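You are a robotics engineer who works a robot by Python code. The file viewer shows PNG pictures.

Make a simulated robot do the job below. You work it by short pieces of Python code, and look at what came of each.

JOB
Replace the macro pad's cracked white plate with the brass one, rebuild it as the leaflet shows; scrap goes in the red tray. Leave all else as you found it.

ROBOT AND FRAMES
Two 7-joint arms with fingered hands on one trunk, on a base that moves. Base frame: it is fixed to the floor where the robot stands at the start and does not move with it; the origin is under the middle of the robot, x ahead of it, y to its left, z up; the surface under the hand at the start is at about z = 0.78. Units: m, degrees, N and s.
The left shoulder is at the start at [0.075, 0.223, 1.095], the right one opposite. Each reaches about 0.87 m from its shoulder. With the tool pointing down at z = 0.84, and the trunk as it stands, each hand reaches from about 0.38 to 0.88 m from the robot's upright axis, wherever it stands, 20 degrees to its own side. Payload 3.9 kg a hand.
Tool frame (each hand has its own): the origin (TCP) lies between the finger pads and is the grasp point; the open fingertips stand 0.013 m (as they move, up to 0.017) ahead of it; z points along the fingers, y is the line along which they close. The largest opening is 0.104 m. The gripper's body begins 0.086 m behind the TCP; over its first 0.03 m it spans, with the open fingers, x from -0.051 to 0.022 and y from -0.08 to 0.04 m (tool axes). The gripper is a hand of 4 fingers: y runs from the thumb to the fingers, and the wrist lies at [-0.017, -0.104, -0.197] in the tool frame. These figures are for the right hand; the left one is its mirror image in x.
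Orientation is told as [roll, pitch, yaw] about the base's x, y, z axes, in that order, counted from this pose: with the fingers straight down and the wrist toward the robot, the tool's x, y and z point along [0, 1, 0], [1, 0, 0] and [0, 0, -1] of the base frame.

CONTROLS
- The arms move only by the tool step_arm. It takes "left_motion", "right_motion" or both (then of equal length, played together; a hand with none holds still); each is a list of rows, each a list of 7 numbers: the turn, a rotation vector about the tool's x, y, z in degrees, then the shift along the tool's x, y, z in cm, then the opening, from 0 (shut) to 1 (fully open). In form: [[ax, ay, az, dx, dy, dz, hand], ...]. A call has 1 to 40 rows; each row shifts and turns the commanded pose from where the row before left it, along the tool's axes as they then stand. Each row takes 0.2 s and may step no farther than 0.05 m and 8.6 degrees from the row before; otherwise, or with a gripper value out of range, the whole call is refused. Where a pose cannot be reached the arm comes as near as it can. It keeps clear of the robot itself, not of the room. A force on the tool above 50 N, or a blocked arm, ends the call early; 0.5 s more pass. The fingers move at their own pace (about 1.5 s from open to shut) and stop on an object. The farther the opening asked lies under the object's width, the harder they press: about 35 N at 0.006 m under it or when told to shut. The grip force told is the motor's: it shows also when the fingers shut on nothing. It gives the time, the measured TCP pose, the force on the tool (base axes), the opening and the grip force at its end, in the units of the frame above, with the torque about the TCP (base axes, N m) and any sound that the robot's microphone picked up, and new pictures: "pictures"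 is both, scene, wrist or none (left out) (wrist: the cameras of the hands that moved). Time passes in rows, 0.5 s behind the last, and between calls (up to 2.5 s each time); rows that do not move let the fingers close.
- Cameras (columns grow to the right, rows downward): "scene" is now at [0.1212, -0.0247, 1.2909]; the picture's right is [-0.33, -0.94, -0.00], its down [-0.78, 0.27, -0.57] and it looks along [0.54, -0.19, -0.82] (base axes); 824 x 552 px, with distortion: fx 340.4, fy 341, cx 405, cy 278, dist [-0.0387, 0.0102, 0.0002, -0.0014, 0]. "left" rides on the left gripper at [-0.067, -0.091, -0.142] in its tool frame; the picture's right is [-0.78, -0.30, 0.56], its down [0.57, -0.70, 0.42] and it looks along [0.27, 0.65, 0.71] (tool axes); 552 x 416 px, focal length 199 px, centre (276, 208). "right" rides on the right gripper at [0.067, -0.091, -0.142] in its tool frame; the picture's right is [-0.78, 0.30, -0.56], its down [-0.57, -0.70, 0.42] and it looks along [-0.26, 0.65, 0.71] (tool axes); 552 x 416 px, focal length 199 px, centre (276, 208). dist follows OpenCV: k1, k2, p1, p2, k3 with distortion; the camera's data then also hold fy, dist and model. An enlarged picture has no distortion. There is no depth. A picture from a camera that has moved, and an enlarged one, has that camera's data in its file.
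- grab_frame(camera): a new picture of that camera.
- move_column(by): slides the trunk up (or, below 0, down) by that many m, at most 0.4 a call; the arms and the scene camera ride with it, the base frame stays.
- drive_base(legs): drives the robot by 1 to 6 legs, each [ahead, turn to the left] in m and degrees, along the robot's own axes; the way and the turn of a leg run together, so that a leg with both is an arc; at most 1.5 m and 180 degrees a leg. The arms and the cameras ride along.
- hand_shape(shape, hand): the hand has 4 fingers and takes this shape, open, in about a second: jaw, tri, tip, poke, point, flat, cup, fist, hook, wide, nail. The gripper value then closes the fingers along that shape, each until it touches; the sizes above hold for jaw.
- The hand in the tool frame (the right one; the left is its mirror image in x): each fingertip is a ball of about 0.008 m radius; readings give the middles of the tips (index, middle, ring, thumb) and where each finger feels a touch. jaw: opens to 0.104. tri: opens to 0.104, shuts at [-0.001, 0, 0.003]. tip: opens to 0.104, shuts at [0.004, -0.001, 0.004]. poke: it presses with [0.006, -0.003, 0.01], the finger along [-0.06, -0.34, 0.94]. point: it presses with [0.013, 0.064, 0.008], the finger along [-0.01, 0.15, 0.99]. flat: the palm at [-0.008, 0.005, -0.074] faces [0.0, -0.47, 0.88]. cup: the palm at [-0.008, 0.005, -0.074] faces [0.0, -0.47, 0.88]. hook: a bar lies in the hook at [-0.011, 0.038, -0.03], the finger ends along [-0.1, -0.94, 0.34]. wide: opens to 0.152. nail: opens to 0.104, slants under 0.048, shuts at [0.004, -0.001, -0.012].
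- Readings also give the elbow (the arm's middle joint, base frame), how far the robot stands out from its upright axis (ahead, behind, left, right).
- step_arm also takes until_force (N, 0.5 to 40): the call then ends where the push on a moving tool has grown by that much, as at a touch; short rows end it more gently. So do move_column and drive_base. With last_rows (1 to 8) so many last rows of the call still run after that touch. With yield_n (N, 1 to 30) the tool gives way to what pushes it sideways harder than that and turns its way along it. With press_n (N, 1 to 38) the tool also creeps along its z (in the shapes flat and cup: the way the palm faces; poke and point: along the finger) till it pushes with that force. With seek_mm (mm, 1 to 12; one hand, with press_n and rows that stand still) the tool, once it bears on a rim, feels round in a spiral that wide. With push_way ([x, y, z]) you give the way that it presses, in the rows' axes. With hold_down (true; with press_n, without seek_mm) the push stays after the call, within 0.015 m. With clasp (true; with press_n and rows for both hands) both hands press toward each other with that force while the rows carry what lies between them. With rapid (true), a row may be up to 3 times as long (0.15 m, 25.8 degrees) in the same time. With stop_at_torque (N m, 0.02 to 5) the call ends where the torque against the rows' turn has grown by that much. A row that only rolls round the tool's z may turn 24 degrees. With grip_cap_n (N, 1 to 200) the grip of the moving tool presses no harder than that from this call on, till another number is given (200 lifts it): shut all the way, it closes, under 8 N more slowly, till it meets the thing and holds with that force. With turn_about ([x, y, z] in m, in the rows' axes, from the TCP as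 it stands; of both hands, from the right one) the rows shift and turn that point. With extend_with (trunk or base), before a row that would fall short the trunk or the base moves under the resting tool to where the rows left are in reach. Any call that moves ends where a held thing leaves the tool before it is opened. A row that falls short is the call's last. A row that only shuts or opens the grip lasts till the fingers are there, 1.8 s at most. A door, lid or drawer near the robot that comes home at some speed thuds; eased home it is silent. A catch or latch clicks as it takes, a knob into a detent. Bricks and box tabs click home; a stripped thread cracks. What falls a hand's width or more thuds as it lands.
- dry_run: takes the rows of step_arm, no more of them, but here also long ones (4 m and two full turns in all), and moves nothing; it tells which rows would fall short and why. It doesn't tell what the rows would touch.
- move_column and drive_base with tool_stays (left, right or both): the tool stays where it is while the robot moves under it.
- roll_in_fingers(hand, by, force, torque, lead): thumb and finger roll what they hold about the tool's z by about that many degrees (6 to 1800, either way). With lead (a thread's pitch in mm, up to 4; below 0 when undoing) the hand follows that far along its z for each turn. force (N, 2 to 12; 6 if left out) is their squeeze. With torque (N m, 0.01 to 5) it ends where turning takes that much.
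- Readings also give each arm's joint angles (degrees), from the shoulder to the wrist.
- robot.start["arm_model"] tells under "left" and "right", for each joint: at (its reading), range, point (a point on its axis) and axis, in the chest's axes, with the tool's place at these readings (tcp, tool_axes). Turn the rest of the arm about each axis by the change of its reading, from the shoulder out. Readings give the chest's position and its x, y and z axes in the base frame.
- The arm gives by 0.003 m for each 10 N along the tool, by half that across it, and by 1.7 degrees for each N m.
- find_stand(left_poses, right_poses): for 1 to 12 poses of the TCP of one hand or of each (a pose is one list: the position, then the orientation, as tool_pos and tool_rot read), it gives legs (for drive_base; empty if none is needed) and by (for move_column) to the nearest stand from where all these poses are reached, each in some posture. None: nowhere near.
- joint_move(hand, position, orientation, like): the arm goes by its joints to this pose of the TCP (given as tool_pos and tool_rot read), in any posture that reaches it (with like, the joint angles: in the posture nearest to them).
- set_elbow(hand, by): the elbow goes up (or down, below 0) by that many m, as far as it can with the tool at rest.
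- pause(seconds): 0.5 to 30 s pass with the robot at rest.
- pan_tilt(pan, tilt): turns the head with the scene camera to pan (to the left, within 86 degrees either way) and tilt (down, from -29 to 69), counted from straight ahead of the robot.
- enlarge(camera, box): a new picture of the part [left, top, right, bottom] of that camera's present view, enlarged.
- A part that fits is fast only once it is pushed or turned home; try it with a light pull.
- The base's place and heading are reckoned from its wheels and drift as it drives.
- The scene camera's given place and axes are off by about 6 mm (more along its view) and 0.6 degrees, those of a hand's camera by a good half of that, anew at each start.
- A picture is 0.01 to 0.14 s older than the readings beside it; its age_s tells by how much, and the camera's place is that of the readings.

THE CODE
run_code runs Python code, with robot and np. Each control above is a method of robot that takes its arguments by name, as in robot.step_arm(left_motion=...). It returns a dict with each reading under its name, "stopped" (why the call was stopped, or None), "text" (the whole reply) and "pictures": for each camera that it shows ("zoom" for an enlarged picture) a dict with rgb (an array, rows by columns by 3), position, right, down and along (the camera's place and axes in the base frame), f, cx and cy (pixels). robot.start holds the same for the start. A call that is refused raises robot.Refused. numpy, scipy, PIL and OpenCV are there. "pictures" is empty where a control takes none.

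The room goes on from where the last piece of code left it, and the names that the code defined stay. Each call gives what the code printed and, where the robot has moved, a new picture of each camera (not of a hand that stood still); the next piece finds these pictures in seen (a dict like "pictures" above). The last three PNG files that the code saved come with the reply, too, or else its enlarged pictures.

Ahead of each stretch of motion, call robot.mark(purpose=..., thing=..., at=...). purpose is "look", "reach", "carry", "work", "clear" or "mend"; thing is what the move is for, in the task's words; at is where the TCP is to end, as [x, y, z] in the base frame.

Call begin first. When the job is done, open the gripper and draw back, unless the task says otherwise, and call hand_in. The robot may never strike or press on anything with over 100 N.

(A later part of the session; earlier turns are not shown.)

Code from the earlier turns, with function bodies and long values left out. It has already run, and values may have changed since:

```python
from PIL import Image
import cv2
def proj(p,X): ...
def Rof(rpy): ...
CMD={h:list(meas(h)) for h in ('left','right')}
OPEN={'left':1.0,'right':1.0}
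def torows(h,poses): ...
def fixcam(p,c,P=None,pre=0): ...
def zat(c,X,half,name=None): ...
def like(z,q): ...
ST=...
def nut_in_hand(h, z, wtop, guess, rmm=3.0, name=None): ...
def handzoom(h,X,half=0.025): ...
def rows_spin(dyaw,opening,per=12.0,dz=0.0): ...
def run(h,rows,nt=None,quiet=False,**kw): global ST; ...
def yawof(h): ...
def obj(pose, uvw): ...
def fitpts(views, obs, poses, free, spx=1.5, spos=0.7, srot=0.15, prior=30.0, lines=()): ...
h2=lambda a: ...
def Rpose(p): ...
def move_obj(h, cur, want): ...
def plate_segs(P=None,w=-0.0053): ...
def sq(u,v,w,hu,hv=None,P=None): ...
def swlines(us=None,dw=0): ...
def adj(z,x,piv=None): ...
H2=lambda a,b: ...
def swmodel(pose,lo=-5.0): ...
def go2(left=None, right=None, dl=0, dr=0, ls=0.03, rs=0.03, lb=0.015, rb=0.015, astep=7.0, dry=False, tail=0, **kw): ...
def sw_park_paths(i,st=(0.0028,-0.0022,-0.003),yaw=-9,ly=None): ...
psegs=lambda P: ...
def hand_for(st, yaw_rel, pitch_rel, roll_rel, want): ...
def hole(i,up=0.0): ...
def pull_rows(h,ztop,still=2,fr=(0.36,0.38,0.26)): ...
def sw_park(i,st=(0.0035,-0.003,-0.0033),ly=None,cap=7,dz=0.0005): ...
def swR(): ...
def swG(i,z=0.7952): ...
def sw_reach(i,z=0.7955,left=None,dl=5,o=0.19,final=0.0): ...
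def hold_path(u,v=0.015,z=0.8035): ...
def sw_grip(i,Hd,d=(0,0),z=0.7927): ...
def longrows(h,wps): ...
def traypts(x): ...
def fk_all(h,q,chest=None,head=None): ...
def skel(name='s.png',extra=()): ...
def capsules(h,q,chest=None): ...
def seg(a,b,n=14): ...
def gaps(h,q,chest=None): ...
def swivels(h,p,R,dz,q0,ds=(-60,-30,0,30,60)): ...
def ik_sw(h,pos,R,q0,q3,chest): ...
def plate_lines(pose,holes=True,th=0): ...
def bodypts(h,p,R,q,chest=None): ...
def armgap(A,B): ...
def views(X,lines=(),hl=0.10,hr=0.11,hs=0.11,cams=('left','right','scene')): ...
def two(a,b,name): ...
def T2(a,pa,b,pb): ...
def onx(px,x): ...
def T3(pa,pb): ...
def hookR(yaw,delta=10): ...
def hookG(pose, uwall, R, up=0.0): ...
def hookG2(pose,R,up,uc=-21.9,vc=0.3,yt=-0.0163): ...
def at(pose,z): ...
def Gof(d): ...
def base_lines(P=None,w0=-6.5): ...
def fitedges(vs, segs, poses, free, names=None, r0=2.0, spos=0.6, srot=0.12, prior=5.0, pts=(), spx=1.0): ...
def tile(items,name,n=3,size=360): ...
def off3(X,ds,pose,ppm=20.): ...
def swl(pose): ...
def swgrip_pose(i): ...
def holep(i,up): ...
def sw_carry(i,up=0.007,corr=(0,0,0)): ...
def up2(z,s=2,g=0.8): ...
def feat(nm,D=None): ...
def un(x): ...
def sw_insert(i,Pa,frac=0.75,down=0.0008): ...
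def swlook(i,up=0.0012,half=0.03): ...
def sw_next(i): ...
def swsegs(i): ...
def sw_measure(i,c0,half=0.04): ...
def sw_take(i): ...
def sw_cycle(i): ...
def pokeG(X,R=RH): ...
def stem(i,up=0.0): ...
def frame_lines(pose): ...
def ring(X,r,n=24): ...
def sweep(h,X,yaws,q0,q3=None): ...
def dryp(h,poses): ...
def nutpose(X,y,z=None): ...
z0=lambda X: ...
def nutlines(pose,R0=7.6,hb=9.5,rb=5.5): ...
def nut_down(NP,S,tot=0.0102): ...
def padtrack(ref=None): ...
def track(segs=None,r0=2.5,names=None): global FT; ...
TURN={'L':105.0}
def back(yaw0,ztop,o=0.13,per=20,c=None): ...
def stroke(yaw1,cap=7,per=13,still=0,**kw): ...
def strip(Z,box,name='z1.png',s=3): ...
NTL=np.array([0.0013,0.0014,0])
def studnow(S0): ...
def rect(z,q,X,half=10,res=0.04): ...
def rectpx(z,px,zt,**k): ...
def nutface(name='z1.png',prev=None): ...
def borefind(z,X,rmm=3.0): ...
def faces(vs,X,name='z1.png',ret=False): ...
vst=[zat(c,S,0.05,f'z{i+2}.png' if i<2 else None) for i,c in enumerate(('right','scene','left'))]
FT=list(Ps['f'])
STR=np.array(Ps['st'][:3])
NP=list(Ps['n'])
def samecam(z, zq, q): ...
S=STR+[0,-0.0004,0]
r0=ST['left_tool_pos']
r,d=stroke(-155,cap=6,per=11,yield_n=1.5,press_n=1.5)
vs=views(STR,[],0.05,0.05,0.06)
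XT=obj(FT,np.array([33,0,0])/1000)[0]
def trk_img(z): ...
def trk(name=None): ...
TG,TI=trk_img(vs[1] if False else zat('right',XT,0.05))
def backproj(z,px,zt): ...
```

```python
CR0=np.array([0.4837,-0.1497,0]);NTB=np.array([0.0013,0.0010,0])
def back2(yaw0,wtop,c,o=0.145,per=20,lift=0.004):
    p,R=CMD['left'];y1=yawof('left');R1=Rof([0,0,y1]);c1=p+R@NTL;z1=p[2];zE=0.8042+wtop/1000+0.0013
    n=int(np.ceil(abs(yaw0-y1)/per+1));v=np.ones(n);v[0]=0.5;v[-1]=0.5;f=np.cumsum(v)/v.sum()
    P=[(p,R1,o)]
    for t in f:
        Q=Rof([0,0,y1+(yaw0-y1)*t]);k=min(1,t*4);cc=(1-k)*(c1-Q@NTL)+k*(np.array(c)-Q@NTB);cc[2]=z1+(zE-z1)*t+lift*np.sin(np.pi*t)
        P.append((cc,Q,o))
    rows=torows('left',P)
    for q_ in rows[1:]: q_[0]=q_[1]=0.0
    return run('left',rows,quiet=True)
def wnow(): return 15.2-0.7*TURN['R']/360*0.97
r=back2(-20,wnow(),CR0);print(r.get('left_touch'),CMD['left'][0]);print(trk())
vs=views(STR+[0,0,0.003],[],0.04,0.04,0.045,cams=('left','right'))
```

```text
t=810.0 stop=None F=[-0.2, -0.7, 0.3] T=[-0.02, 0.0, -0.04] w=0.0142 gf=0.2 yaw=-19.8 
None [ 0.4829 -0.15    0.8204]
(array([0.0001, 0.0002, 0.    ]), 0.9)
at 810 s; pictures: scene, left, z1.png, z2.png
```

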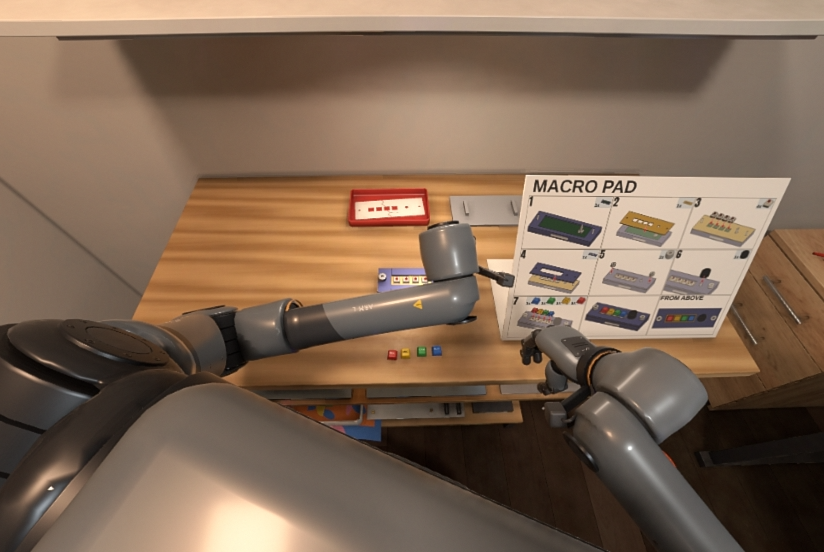

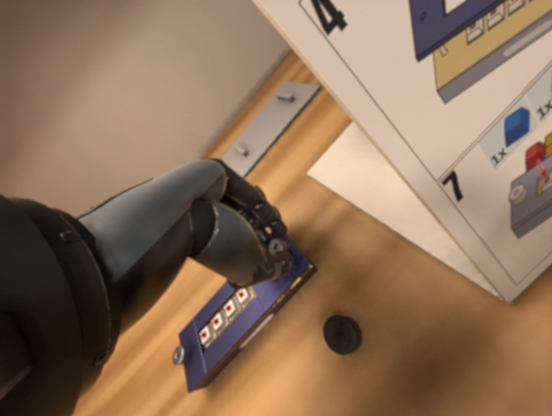

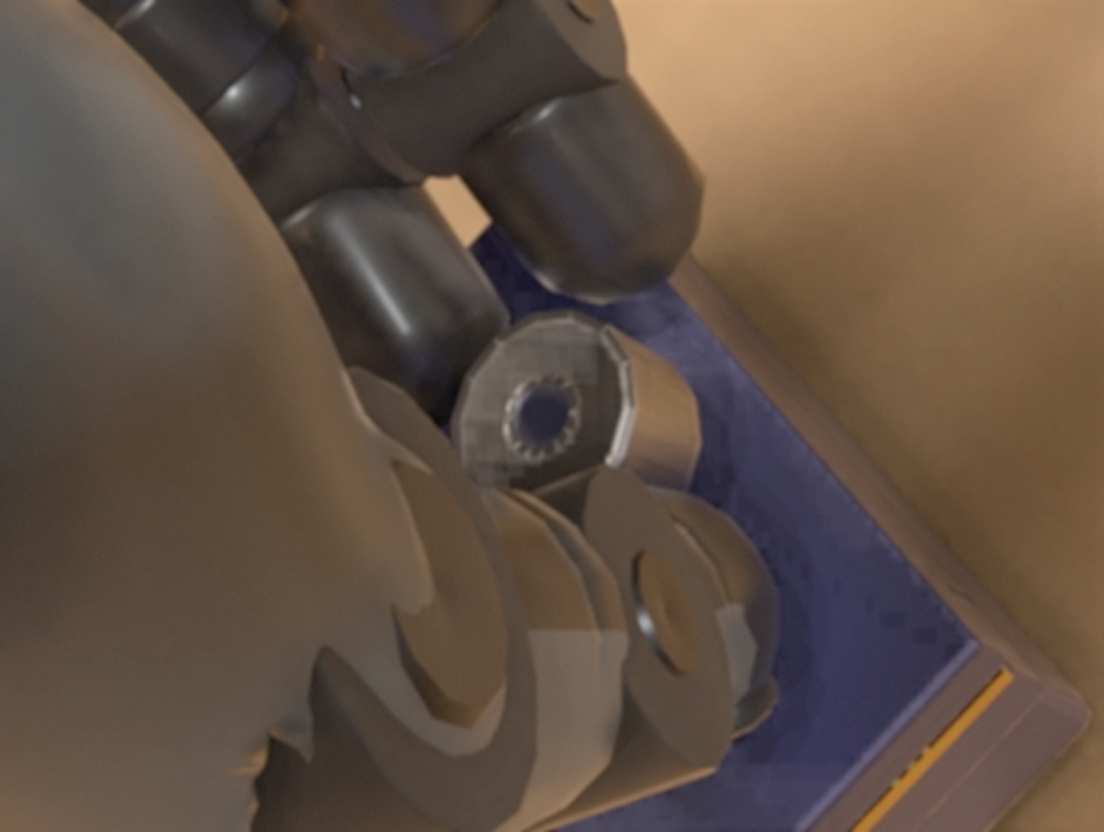

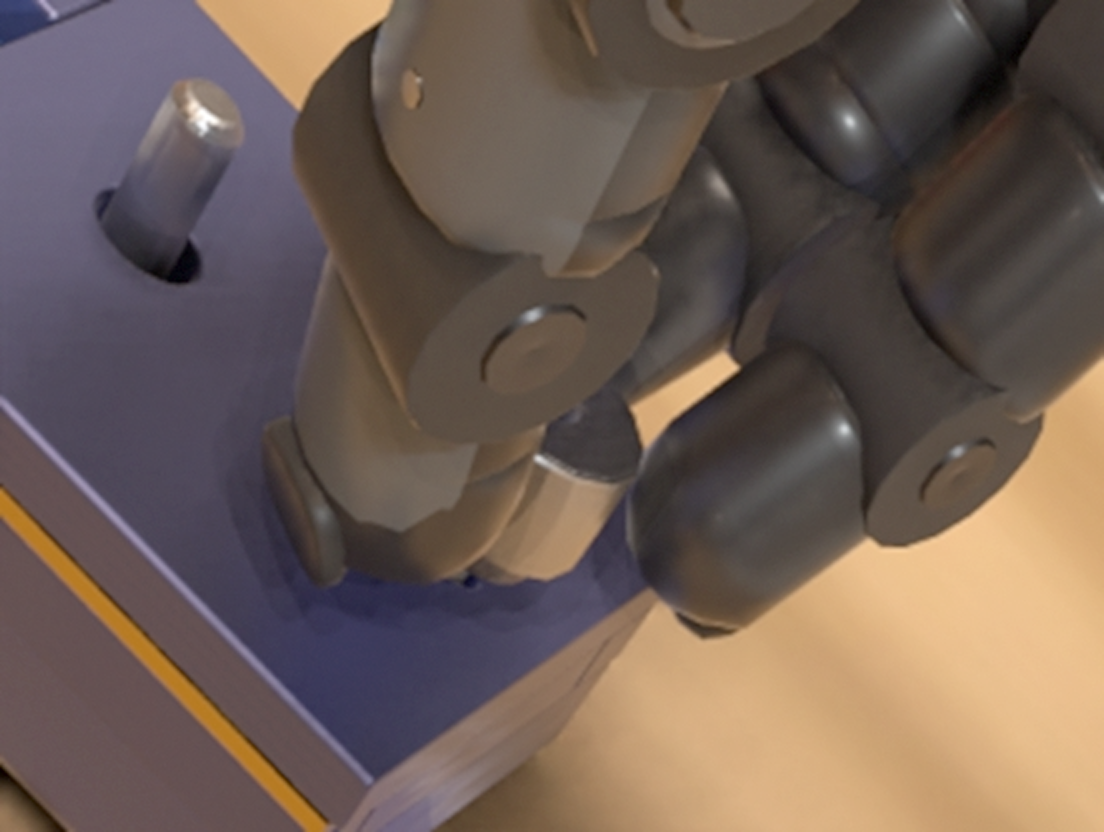

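```python
def nutchk():
    X=CR0+SH+[0.001,0,0.8042+wnow()/1000]
    z=handzoom('left',X,0.03);t,Y,s=nut_in_hand('left',z,X[2],X,3.0);p,R=CMD['left']
    print('   nut in hand',(t*1000).round(1),'vs cmd',(R.T@(Y-p)*1000).round(1),'at',(Y*1000).round(1),round(s,2));return t,Y,s
SH=np.zeros(3)
nutchk()
for i in range(2):
    r,d=stroke(-155,cap=6,per=13,yield_n=1.5,press_n=1.5);TURN['R']+=d
    SH,s=trk();print('   pad',(SH*1000).round(1),s,'turn',round(TURN['R']))
    if r['left_gripper_width']<0.004 or s<0.6 or r['stopped']: break
    r=back2(-20 if i==0 else -55,wnow(),CR0+SH);print('  ',r.get('left_touch'));nutchk()
vs=views(STR+[0,0,0.003],[],0.04,0.035,0.045,cams=('left','right'))
```

```text
nut in hand [0.9 0.7 1.1] vs cmd [1.  0.6 1.2] at [ 483.8 -149.3  819.2] 0.51
t=814.2 stop=None F=[-0.2, 1.0, 3.1] T=[0.0, 0.0, -0.03] w=0.0066 gf=6.4 yaw=-155.1 
   centre moved [-1.4  0.2 -2.2] turned 135.1 [[-0.0044, 0.0071, 0.0036], [0.0064, 0.0058, 0.0041], None, [0.0012, -0.0062, 0.0034]]
   pad [-0.2 -0.3  0. ] 0.98 turn 235
Traceback (most recent call last):
  File "code319", line 11, in <module>
    r=back2(-20 if i==0 else -55,wnow(),CR0+SH);print('  ',r.get('left_touch'));nutchk()
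  File "code318", line 11, in back2
    return run('left',rows,quiet=True)
  File "code106", line 7, in run
    r=robot.step_arm(**{h+'_motion':rows},**kw);OPEN[h]=rows[-1][6]
Refused: row 3 steps farther than a row can; nothing moved
at 814 s; pictures: scene, left, 5151_zoom.png, 5163_zoom.png
```

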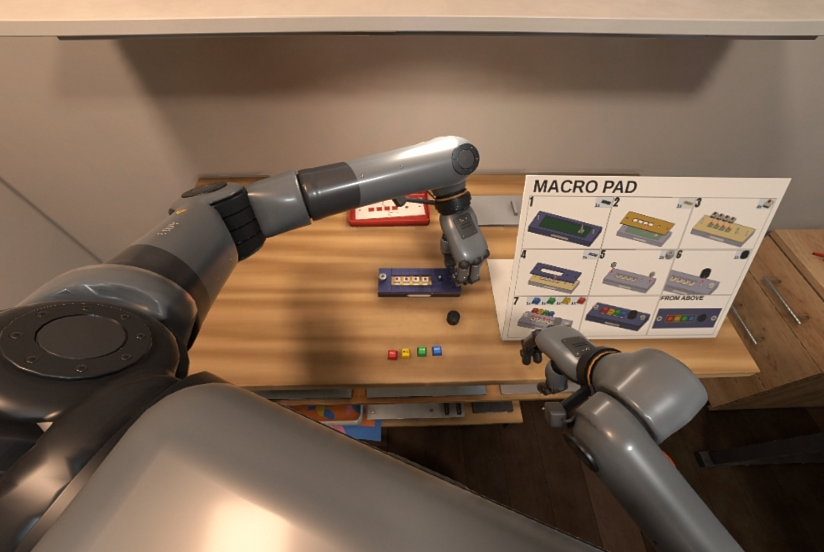

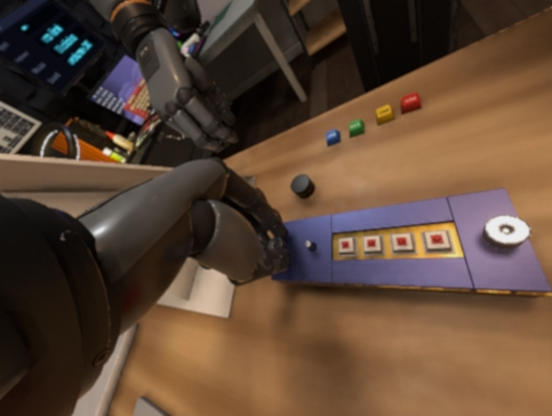

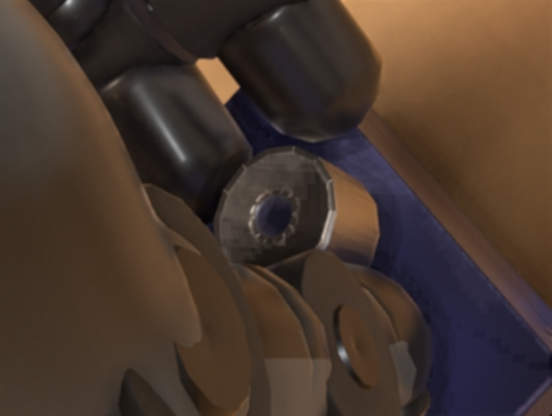

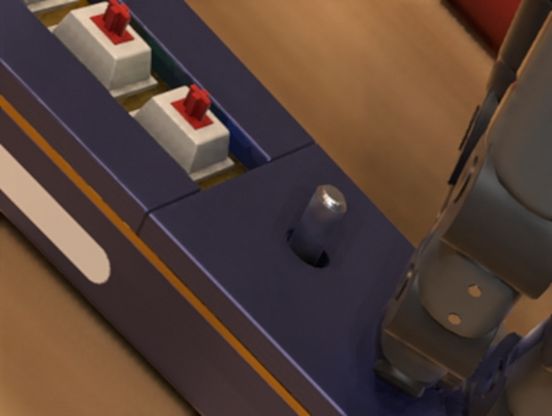

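```python
def back2(yaw0,wtop,c,o=0.145,per=20,lift=0.003):
    p,R=CMD['left'];y1=yawof('left');R1=Rof([0,0,y1]);c1=p+R@NTL;z1=p[2];zE=0.8042+wtop/1000+0.0013
    n=int(np.ceil(abs(yaw0-y1)/per+1));v=np.ones(n);v[0]=0.5;v[-1]=0.5;f=np.cumsum(v)/v.sum()
    P=[(p,R1,o)]
    for i,t in enumerate(f):
        Q=Rof([0,0,y1+(yaw0-y1)*t]);cc=np.array(c)-Q@NTB;cc[2]=zE+lift*np.sin(np.pi*(0.1+0.9*t))
        P.append((cc,Q,o))
    rows=torows('left',P)
    for q_ in rows[1:]: q_[0]=q_[1]=0.0
    m=[round(float(np.linalg.norm(q_[3:6]))*10,1) for q_ in rows]
    if m[1]>1.8 and abs(rows[1][2])>8.5:
        # the first, larger shift rides on a slow row
        Q=Rof([0,0,y1+8*np.sign(yaw0-y1)]);cc=np.array(c)-Q@NTB;cc[2]=P[1][0][2];P[1]=(cc,Q,o)
        rows=torows('left',P)
        for q_ in rows[1:]: q_[0]=q_[1]=0.0
    try: return run('left',rows,quiet=True)
    except robot.Refused as e:
        print(e,m,[round(q_[2],1) for q_ in rows]);raise
r=back2(-20,wnow(),CR0+SH);print('  ',r.get('left_touch'));nutchk()
r,d=stroke(-155,cap=6,per=13,yield_n=1.5,press_n=1.2);TURN['R']+=d
SH,s=trk();print('   pad',(SH*1000).round(1),s,'turn',round(TURN['R']))
if not(r['left_gripper_width']<0.004 or s<0.6 or r['stopped']):
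    r=back2(-20,wnow(),CR0+SH);print('  ',r.get('left_touch'));nutchk()
vs=views(STR+[0,0,0.003],[],0.04,0.035,0.045,cams=('left','right'))
```

```text
t=816.4 stop=None F=[0.8, -0.2, 0.0] T=[0.03, -0.01, -0.05] w=0.0139 gf=0.0 yaw=-20.1 
   None
   nut in hand [3.3 1.  1.5] vs cmd [2.7 0.9 1.3] at [ 483.8 -149.1  819. ] 0.6
t=820.5 stop=None F=[0.9, 3.0, 0.7] T=[0.03, 0.0, 0.03] w=0.007 gf=5.8 yaw=-154.8 
   centre moved [-2.8  2.2 -1.5] turned 135.1 [[-0.0019, 0.0063, 0.0032], [0.0086, 0.0074, 0.0042], None, [0.0021, -0.0071, 0.0036]]
   pad [ 0.1 -0.2  0. ] 0.98 turn 370
t=822.9 stop=None F=[0.1, 0.5, 1.5] T=[0.02, 0.0, -0.01] w=0.0144 gf=0.1 yaw=-19.8 
   None
   nut in hand [1.  1.2 1.7] vs cmd [2.  1.4 1.9] at [ 484.  -149.9  818.7] 0.56
at 823 s; pictures: scene, left, z1.png, z2.png
```

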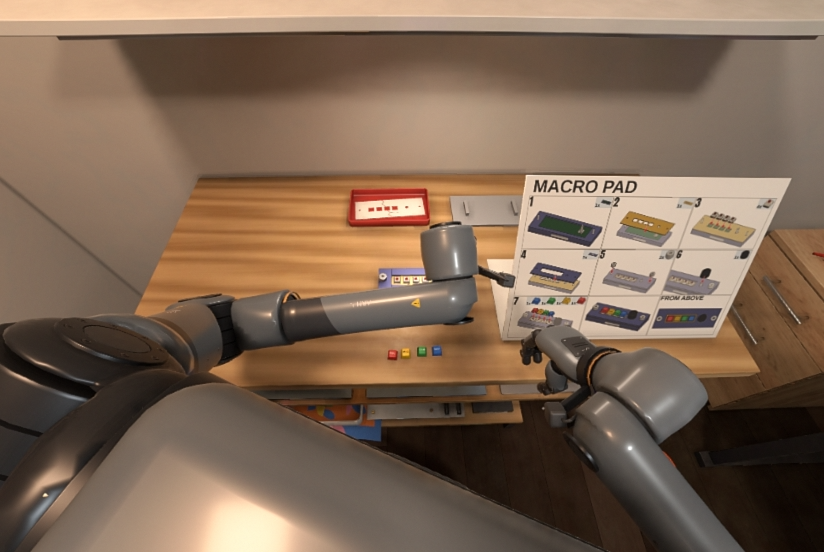

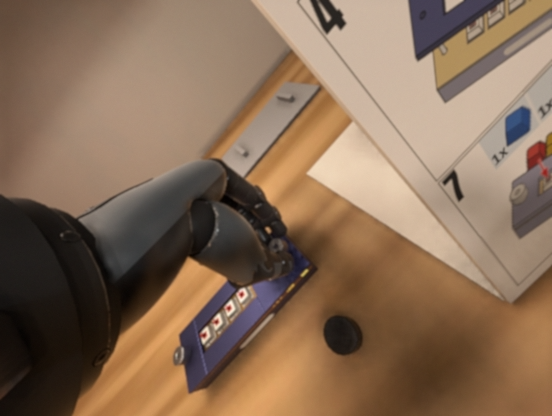

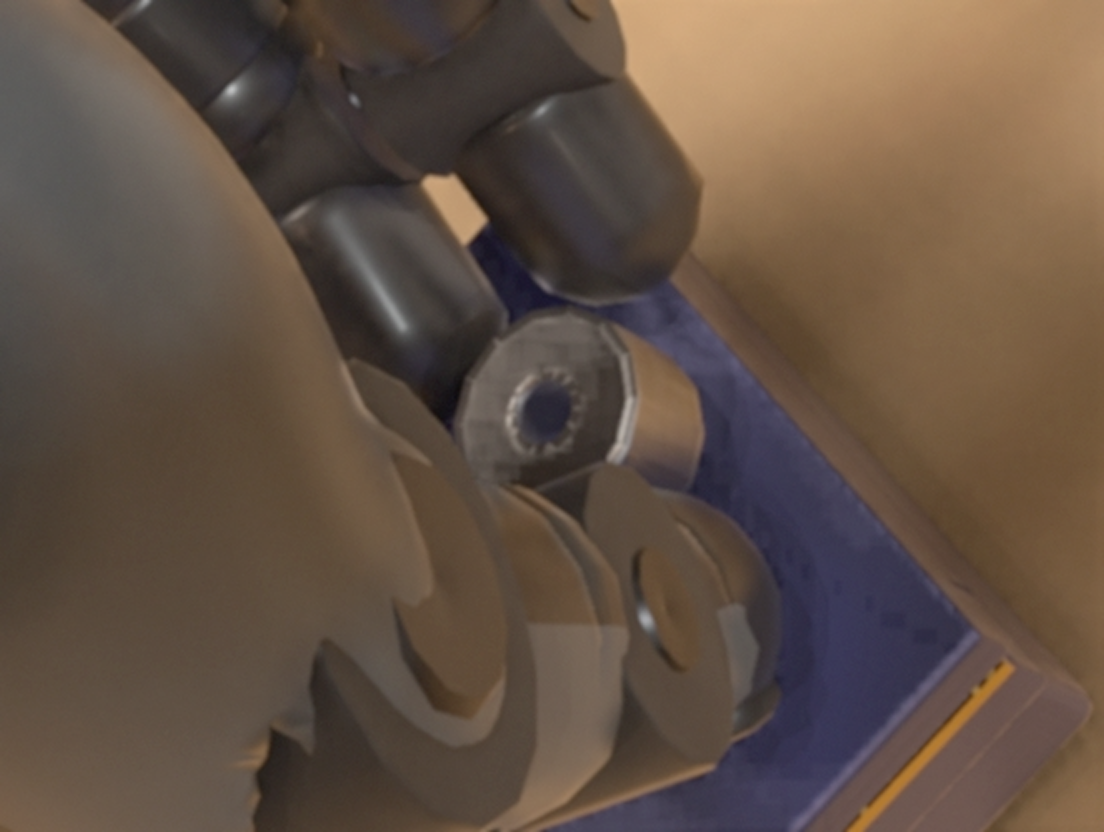

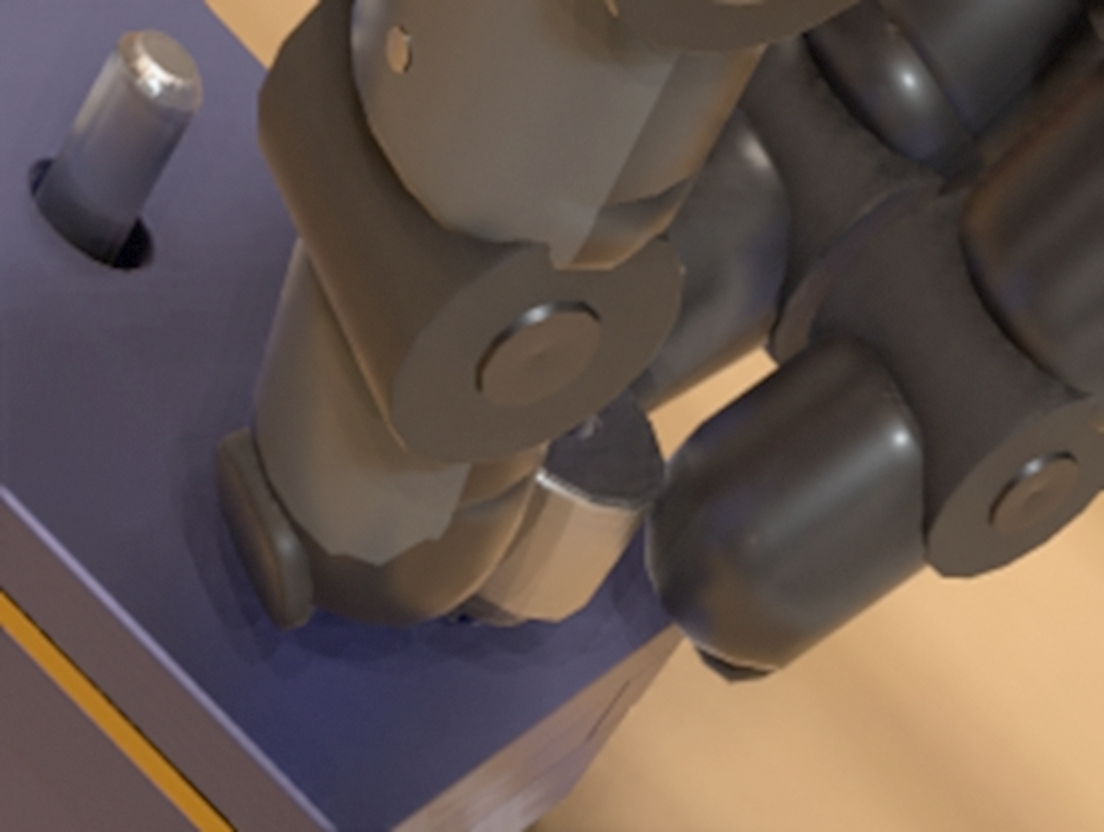

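```python
def stroke2(yaw1,t=None,cap=6,per=13,**kw):
    y0=yawof('left');rows=[]
    if t is not None:
        e=(np.array(t[:2])-NTL[:2])*100
        if np.linalg.norm(e)>0.07: rows.append([0,0,0,float(np.clip(e[0],-.25,.25)),float(np.clip(e[1],-.25,.25)),0,OPEN['left']])
    rows+=[[0,0,0,0,0,0,0.0]]+rows_spin(yaw1-y0,0.0,per)
    r=run('left',rows,NTL,quiet=True,grip_cap_n=cap,**kw);print('   turned',round(y0-yawof('left'),1),r.get('left_touch'));return r,y0-yawof('left')
def nutside():
    z=zat('right',STR+SH+[0,0,0.0],0.022);return z
SIDE=[(TURN['R'],SH.copy(),nutside())]
def cycles(n,y0=-20,y1=-155,**kw):
    global SH
    for i in range(n):
        t,Y,s=nutchk()
        r,d=stroke2(y1,t if s>0.35 else None,**kw);TURN['R']+=d
        SH,s=trk();print('   pad',(SH*1000).round(1),s,'turn',round(TURN['R']))
        if r['left_gripper_width']<0.004 or s<0.6 or r['stopped']: return r
        r=back2(y0,wnow(),CR0+SH);print('  ',r.get('left_touch'))
    SIDE.append((TURN['R'],SH.copy(),nutside()));return r
def sidecmp(name='z1.png',k=3):
    ims=[]
    for T,sh,z in SIDE[-k:]:
        q=fixcam(z,'right');im=((z['rgb']/255.)**0.6*255).astype(np.uint8).copy()
        for l in nutlines(list(np.r_[STR[:2]+sh[:2]+[-0.0008,0],0.8042+0.0152])+[0,0,0]): cv2.polylines(im,[np.round((proj(q,l)-0.5)*16).astype(np.int32)],False,(0,255,0),1,cv2.LINE_AA,4)
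        ims.append(im)
    Image.fromarray(np.hstack(ims)).save(name)
r=cycles(3,yield_n=1.5,press_n=1.0)
sidecmp()
```

```text
nut in hand [1.  1.2 1.7] vs cmd [2.  1.4 1.9] at [ 484.  -149.9  818.7] 0.55
t=827.1 stop=None F=[0.6, 2.8, 1.2] T=[0.02, -0.01, -0.01] w=0.0068 gf=6.5 yaw=-154.8 
   turned 135.1 [[-0.0046, 0.0074, 0.0032], [0.007, 0.0067, 0.0028], None, [-0.0001, -0.0058, 0.0032]]
   pad [ 0.2 -0.8  0. ] 0.97 turn 505
t=829.4 stop=None F=[0.0, -0.4, 0.9] T=[0.0, 0.0, 0.03] w=0.016 gf=0.0 yaw=-19.9 
   None
   nut in hand [2.3 1.4 1.3] vs cmd [2.4 1.6 1.5] at [ 484.3 -149.4  818.4] 0.57
t=833.6 stop=None F=[0.6, 0.3, 1.1] T=[0.0, -0.03, -0.03] w=0.0074 gf=4.3 yaw=-155.0 
   turned 135.0 [[-0.004, 0.0054, 0.0037], [0.0063, 0.0065, 0.0042], None, [0.001, -0.0058, 0.0031]]
   pad [ 0.4 -0.5  0. ] 0.97 turn 640
t=835.9 stop=None F=[-0.3, -0.1, 0.1] T=[0.0, 0.01, 0.01] w=0.0142 gf=0.0 yaw=-19.8 
   None
   nut in hand [3.1 2.2 1.9] vs cmd [3.1 1.5 1.6] at [ 485.4 -149.2  818.2] 0.58
t=840.3 stop=None F=[-0.2, -0.1, 0.1] T=[-0.02, 0.01, 0.06] w=0.0035 gf=5.3 yaw=-155.0 
   turned 135.0 [[-0.0058, 0.0069, 0.0057], [0.0076, 0.0054, 0.004], None, [0.0008, -0.0057, 0.0027]]
   pad [ 0.6 -0.4  0. ] 0.96 turn 775
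at 840 s; pictures: scene, left, z1.png
```

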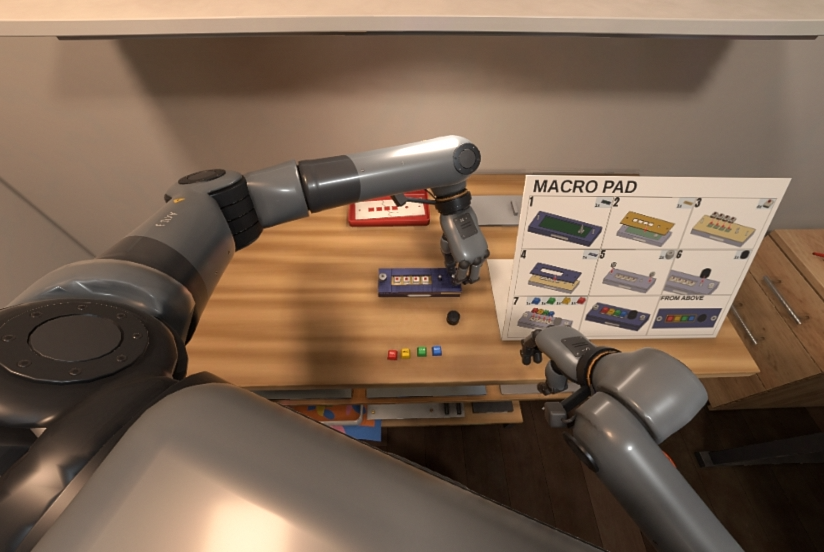

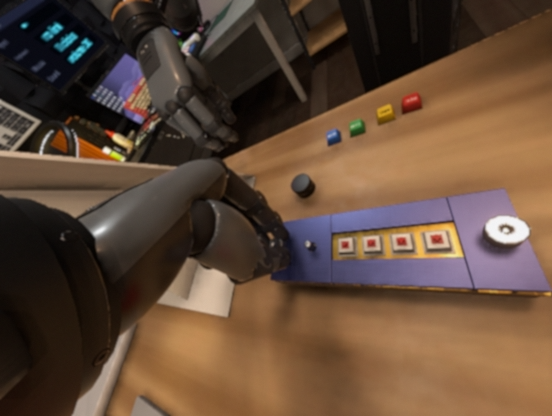

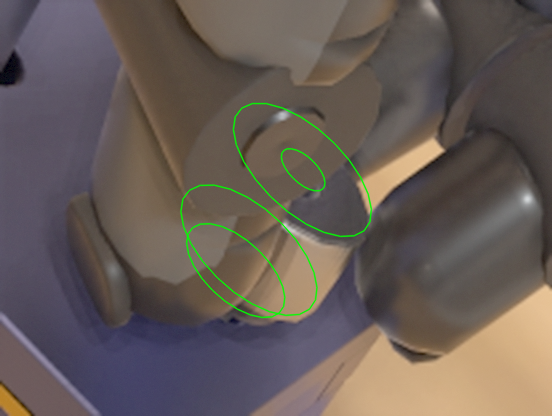

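```python
def gripok(r):
    T=r.get('left_touch')
    if not T or any(T[i] is None for i in (0,1,3)): return False
    return r['left_gripper_width']>0.0022 and T[3][1]<-0.0045 and T[3][2]>0.001
def cycles(n,y0=-20,y1=-155,**kw):
    global SH
    for i in range(n):
        t,Y,s=nutchk()
        r,d=stroke2(y1,t if s>0.35 else None,**kw);TURN['R']+=d
        SH,s=trk();print('   pad',(SH*1000).round(1),s,'turn',round(TURN['R']))
        if not gripok(r) or s<0.6 or r['stopped']: return r
        r=back2(y0,wnow(),CR0+SH);print('  ',r.get('left_touch'))
    SIDE.append((TURN['R'],SH.copy(),nutside()));return r
CR0=np.array([0.4840,-0.1491,0])
r=back2(-20,wnow(),CR0+SH);print('  ',r.get('left_touch'));SIDE.append((TURN['R'],SH.copy(),nutside()))
r=cycles(3,cap=5.5,yield_n=1.5,press_n=1.0)
sidecmp()
```

```text
t=842.4 stop=None F=[0.0, -0.9, 0.0] T=[-0.04, -0.01, 0.02] w=0.0136 gf=0.0 yaw=-19.9 
   None
   nut in hand [0.9 0.9 0.4] vs cmd [1.1 1.5 0.6] at [ 484.3 -149.7  817.9] 0.46
t=845.8 stop=None F=[-1.4, 1.8, 2.2] T=[0.05, -0.01, 0.03] w=0.0037 gf=5.2 yaw=-154.8 
   turned 135.1 [[-0.0065, 0.007, 0.0053], [0.007, 0.0055, 0.0044], None, [0.0005, -0.0085, 0.0052]]
   pad [ 0.5 -0.5  0. ] 0.95 turn 910
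t=848.0 stop=None F=[0.8, 0.3, -0.1] T=[0.0, 0.02, 0.0] w=0.0143 gf=0.0 yaw=-19.9 
   None
   nut in hand [2.2 1.9 1.3] vs cmd [1.7 1.9 1.1] at [ 484.8 -149.5  817.7] 0.58
t=852.4 stop=None F=[2.1, 2.5, 0.4] T=[0.03, -0.02, 0.04] w=0.0032 gf=5.2 yaw=-155.0 
   turned 135.0 [[-0.0045, 0.0071, 0.0036], [0.0081, 0.0058, 0.0057], None, [0.0006, -0.0049, 0.0019]]
   pad [ 0.  -0.7  0. ] 0.94 turn 1045
t=854.7 stop=None F=[0.0, 0.2, 0.4] T=[0.03, -0.03, -0.01] w=0.0142 gf=0.1 yaw=-19.9 
   None
   nut in hand [1.1 0.9 0.9] vs cmd [1.2 1.  1.7] at [ 483.8 -149.8  817.4] 0.48
t=859.0 stop=None F=[-0.2, 2.3, 0.5] T=[0.03, 0.05, 0.02] w=0.0054 gf=4.0 yaw=-154.8 
   turned 135.0 [[-0.0063, 0.0066, 0.007], [0.007, 0.0055, 0.0037], None, [0.0011, -0.0067, 0.0023]]
   pad [ 0.6 -0.5  0. ] 0.94 turn 1180
t=861.3 stop=None F=[0.2, -0.6, 0.2] T=[0.01, -0.02, -0.05] w=0.0172 gf=0.0 yaw=-19.8 
   None
at 861 s; pictures: scene, left, z1.png
```

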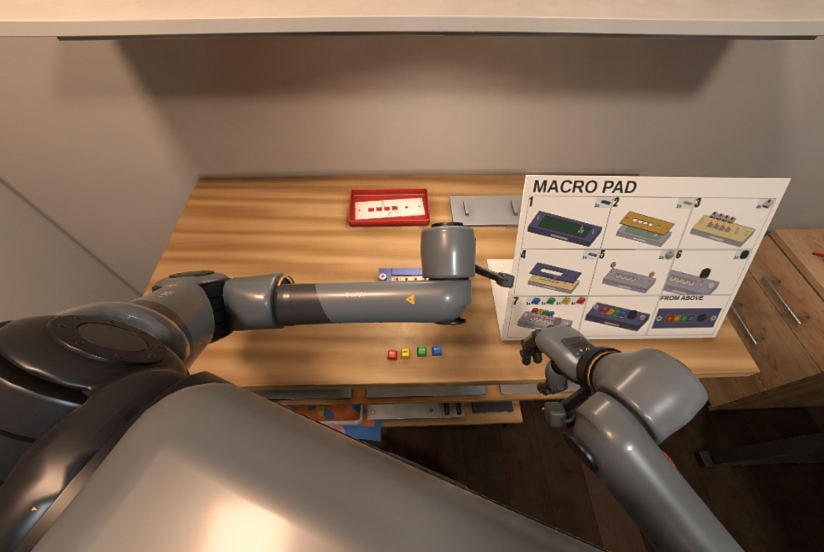

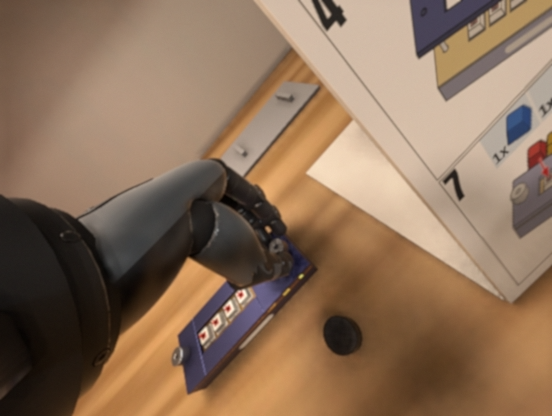

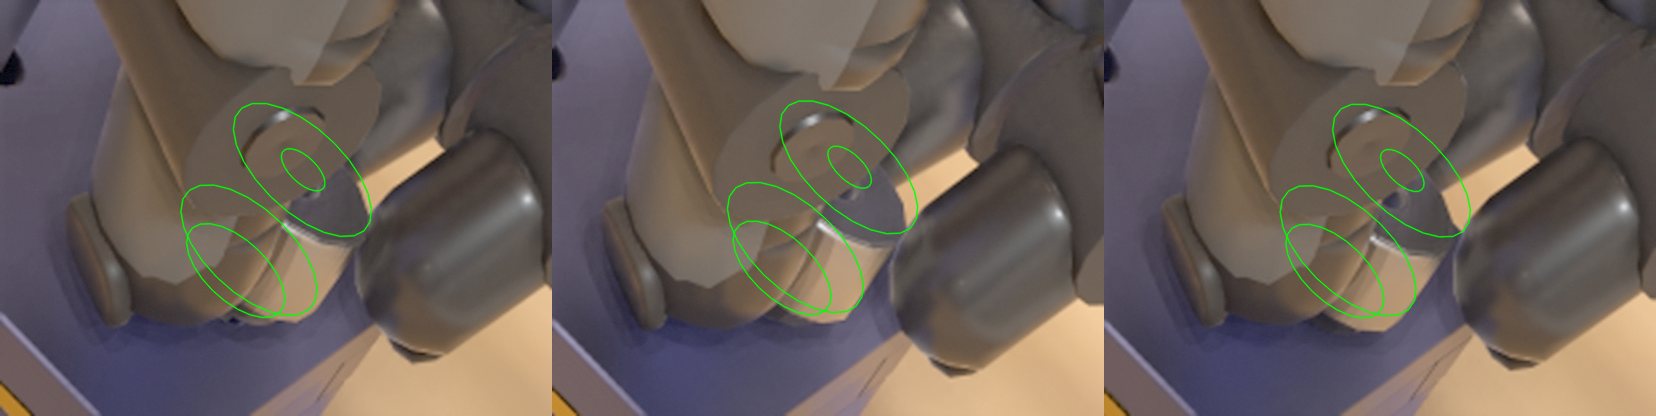

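```python
FACE=[]
def face():
    X=CR0+SH+[0.0,0,0.8042+max(wnow(),12.2)/1000]
    z=handzoom('left',X,0.025);t,Y,s=nut_in_hand('left',z,X[2],X,3.0)
    im=rect(z,fixcam(z,'left'),Y).copy();n=im.shape[0]//2
    im=np.clip(im.astype(float)*1.4,0,255).astype(np.uint8)
    for t in np.arange(0,360,10): cv2.line(im,(int(n+(205 if t%30==0 else 225)*np.cos(np.radians(t))),int(n-(205 if t%30==0 else 225)*np.sin(np.radians(t)))),(int(n+245*np.cos(np.radians(t))),int(n-245*np.sin(np.radians(t)))),(0,255,0),1)
    cv2.putText(im,str(round(TURN['R'])),(5,25),0,0.9,(255,255,0),2);FACE.append(im);Image.fromarray(np.hstack(FACE[-3:])).save('z2.png')
_w=wnow
def wnow(): return max(12.2,15.2-0.7*TURN['R']/360*0.97)
face()
for i in range(2):
    r=cycles(1,y1=-161.4,cap=6,yield_n=1.5,press_n=1.0,stop_at_torque=0.05)
    if yawof('left')<-25: break
    face()
sidecmp()
```

```text
nut in hand [0.9 0.8 1.8] vs cmd [0.8 1.  1.1] at [ 484.3 -150.   817.2] 0.42
t=865.1 stop=None F=[1.9, 1.7, -0.6] T=[-0.03, 0.03, 0.0] w=0.0055 gf=5.8 yaw=-161.2 
   turned 141.3 [[-0.0033, 0.0084, 0.0028], [0.0082, 0.0061, 0.0028], None, [-0.0006, -0.0052, 0.0017]]
   pad [ 0.6 -0.3  0. ] 0.96 turn 1322
t=867.5 stop=None F=[-0.2, 0.4, 0.4] T=[-0.03, 0.0, 0.06] w=0.0146 gf=0.0 yaw=-20.0 
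   None
   nut in hand [0.9 1.1 1.1] vs cmd [0.7 0.9 1.1] at [ 484.1 -149.2  816.9] 0.41
t=870.1 stop=stopped in row 10 (left hand): the torque grew by the amount asked; the commanded pose is now the measured one F=[-0.5, 0.4, 1.7] T=[-0.02, 0.0, 0.01] w=0.0031 gf=5.7 yaw=-105.6 
   turned 85.4 [[-0.0071, 0.0093, 0.0083], [0.0046, 0.0055, 0.0037], None, [-0.0008, -0.0074, 0.0032]]
   pad [-0.2 -0.9  0. ] 0.89 turn 1407
at 870 s; pictures: scene, left, z2.png, z1.png
```

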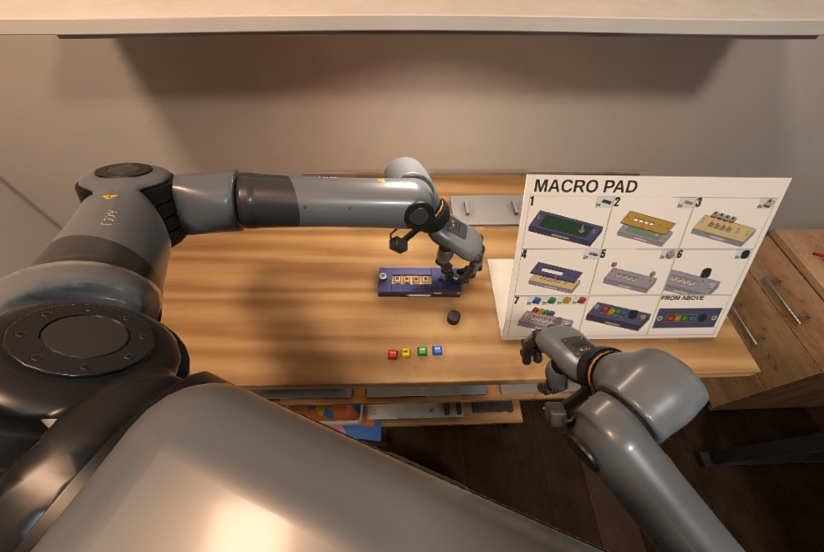

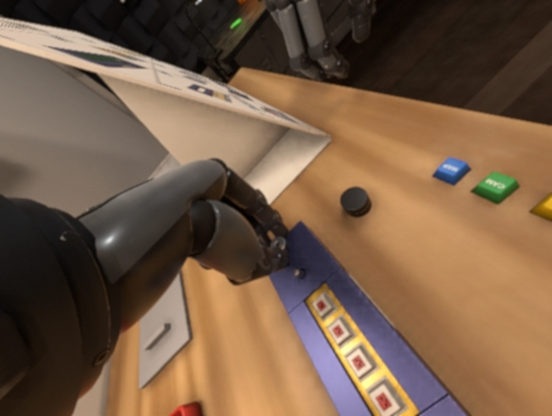

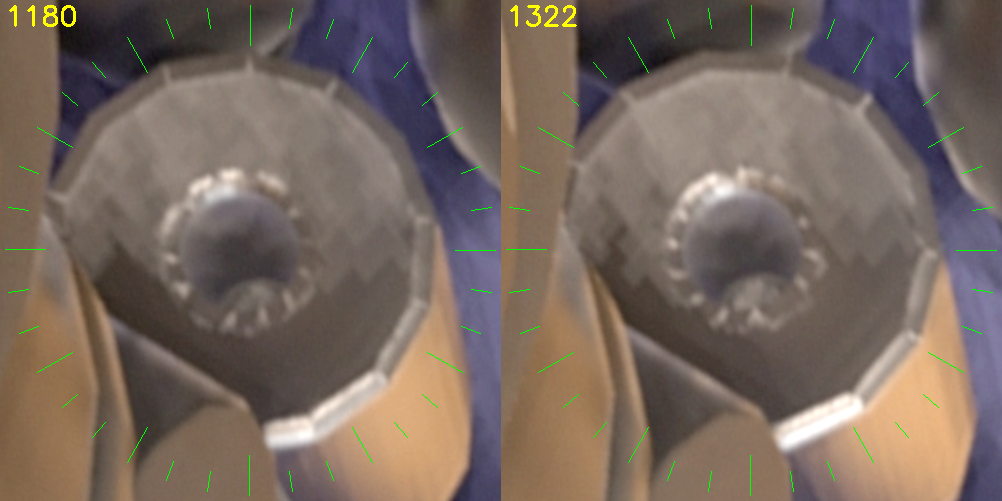

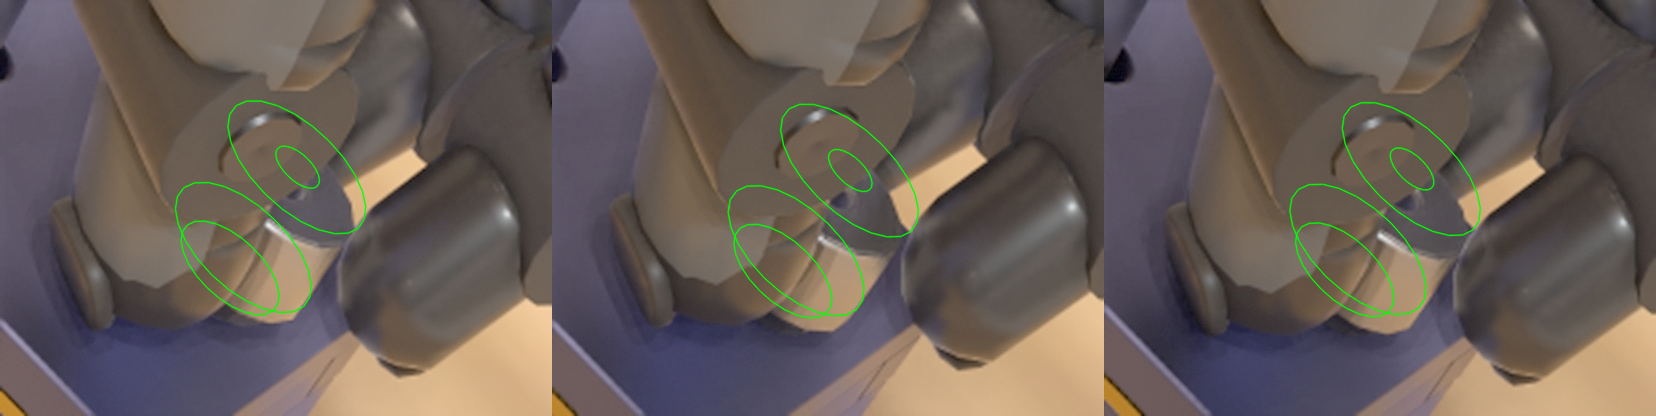

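```python
X=CR0+SH+[0,0,0.8165]
vs=views(X-[0,0,0.004],[],0.035,0.035,0.035)
print(ST['left_tool_pos'],CMD['left'][0],ST['left_fingertips'])
```

```text
[0.484, -0.1478, 0.8176] [ 0.4836 -0.1485  0.8179] [[-0.0077, 0.0112, 0.0046], [0.0107, 0.0087, 0.0029], [0.0307, -0.0037, -0.0651], [0.0008, -0.012, 0.0033]]
at 870 s; pictures: z1.png, z2.png, z3.png
```

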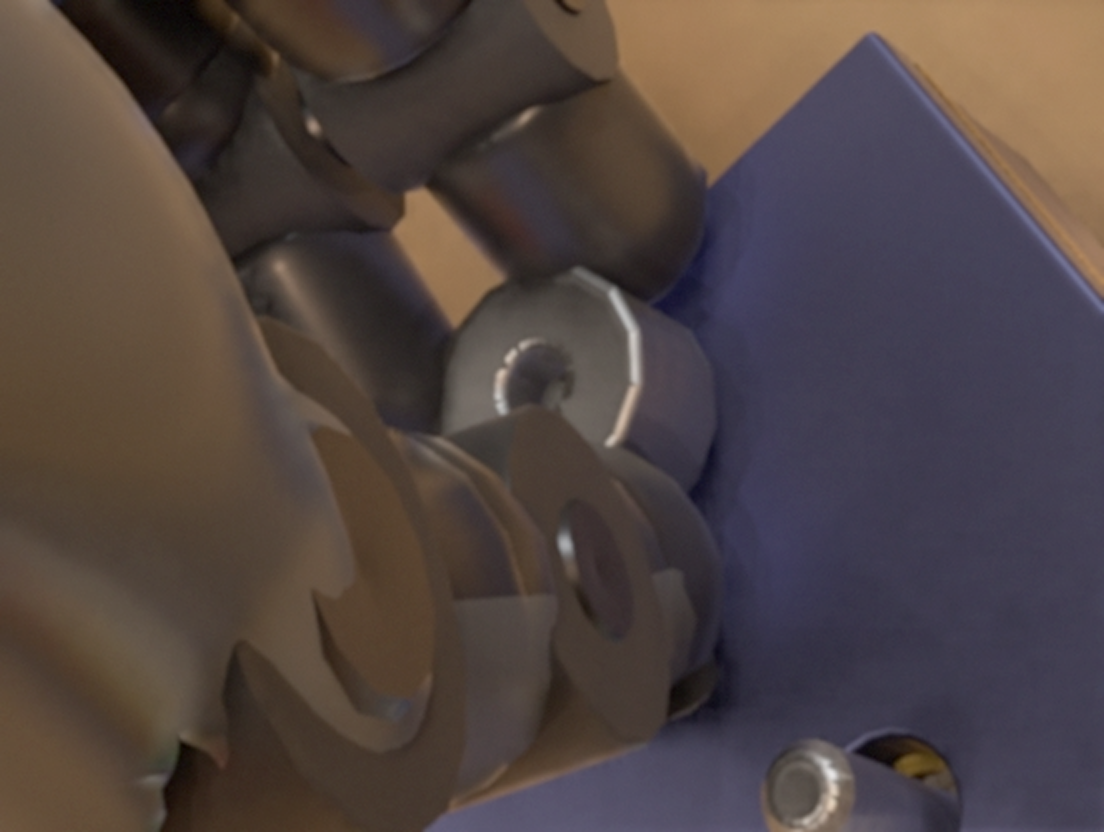

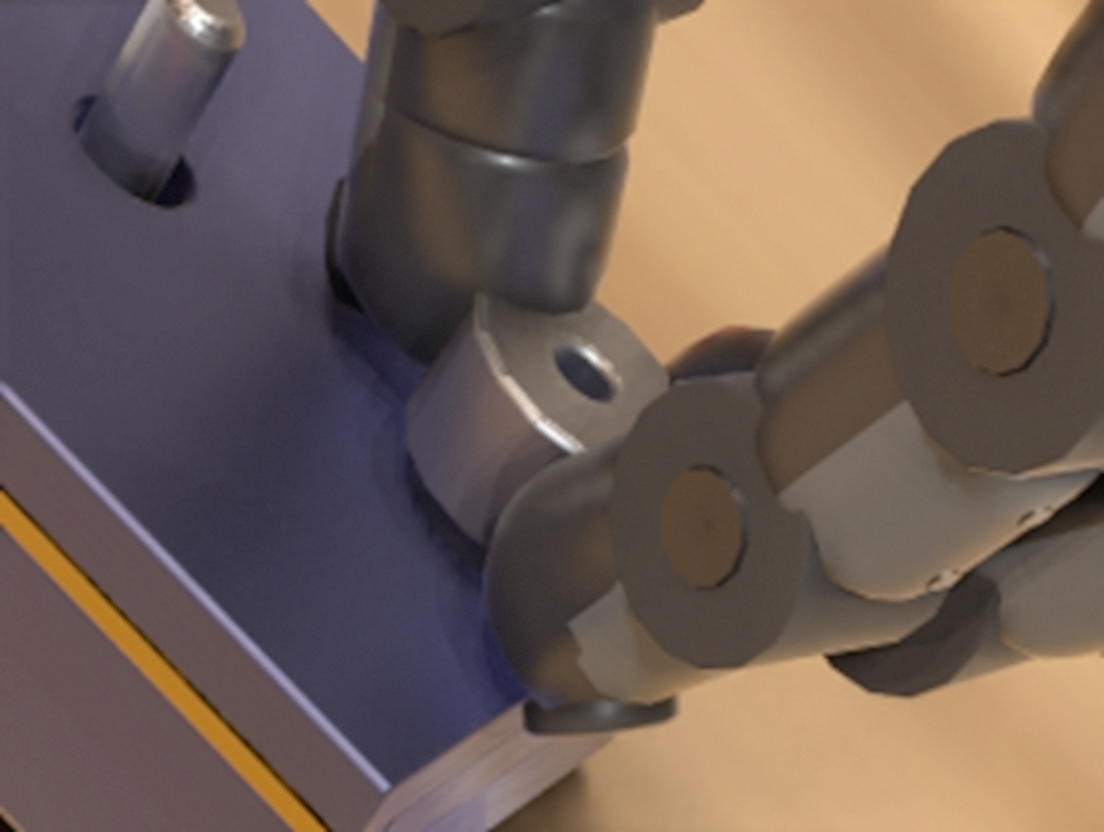

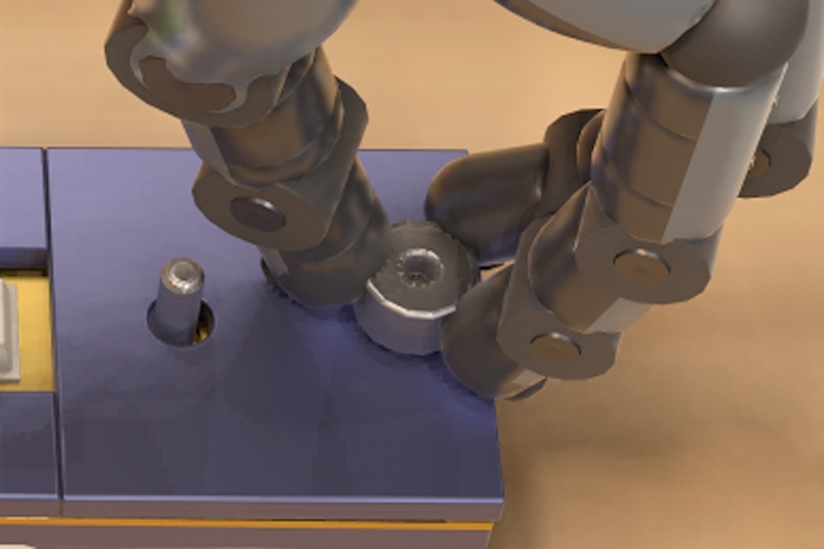

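```python
Xf=np.array([0.4840,-0.1500,0.8166])
A0,Ys=faces([vs[0],vs[2]],Xf,'z1.png')
y0=yawof('left')
r=run('left',[[0,0,0,0,0,-0.09,0.0]]+rows_spin(-38.6,0.0,8),NTL,quiet=True,yield_n=1.5,stop_at_torque=0.05);d=y0-yawof('left');TURN['R']+=d;print(d,r.get('left_touch'))
vs=[zat('left',Xf,0.03),zat('right',Xf,0.03)]
A1,Ys=faces(vs[:1],Xf,'z1.png');Image.fromarray(np.hstack([A0,A1])).save('z1.png')
SH,s=trk();print(SH,s)
```

```text
left [ 481.8 -149.3  816.6] 0.54
scene [ 481.9 -150.1  816.6] 0.55
t=871.6 stop=stopped in row 6 (left hand): the torque grew by the amount asked; the commanded pose is now the measured one F=[-0.2, -2.0, -0.5] T=[-0.04, 0.02, 0.02] w=0.0045 gf=3.8 yaw=-121.6 
16.469598803577853 [[-0.0093, 0.0118, 0.0097], None, None, [-0.0023, -0.0053, 0.0026]]
left [ 481.9 -152.1  816.6] 0.27
[-0.0015  0.0019  0.    ] 0.68
at 872 s; pictures: scene, left, z1.png
```

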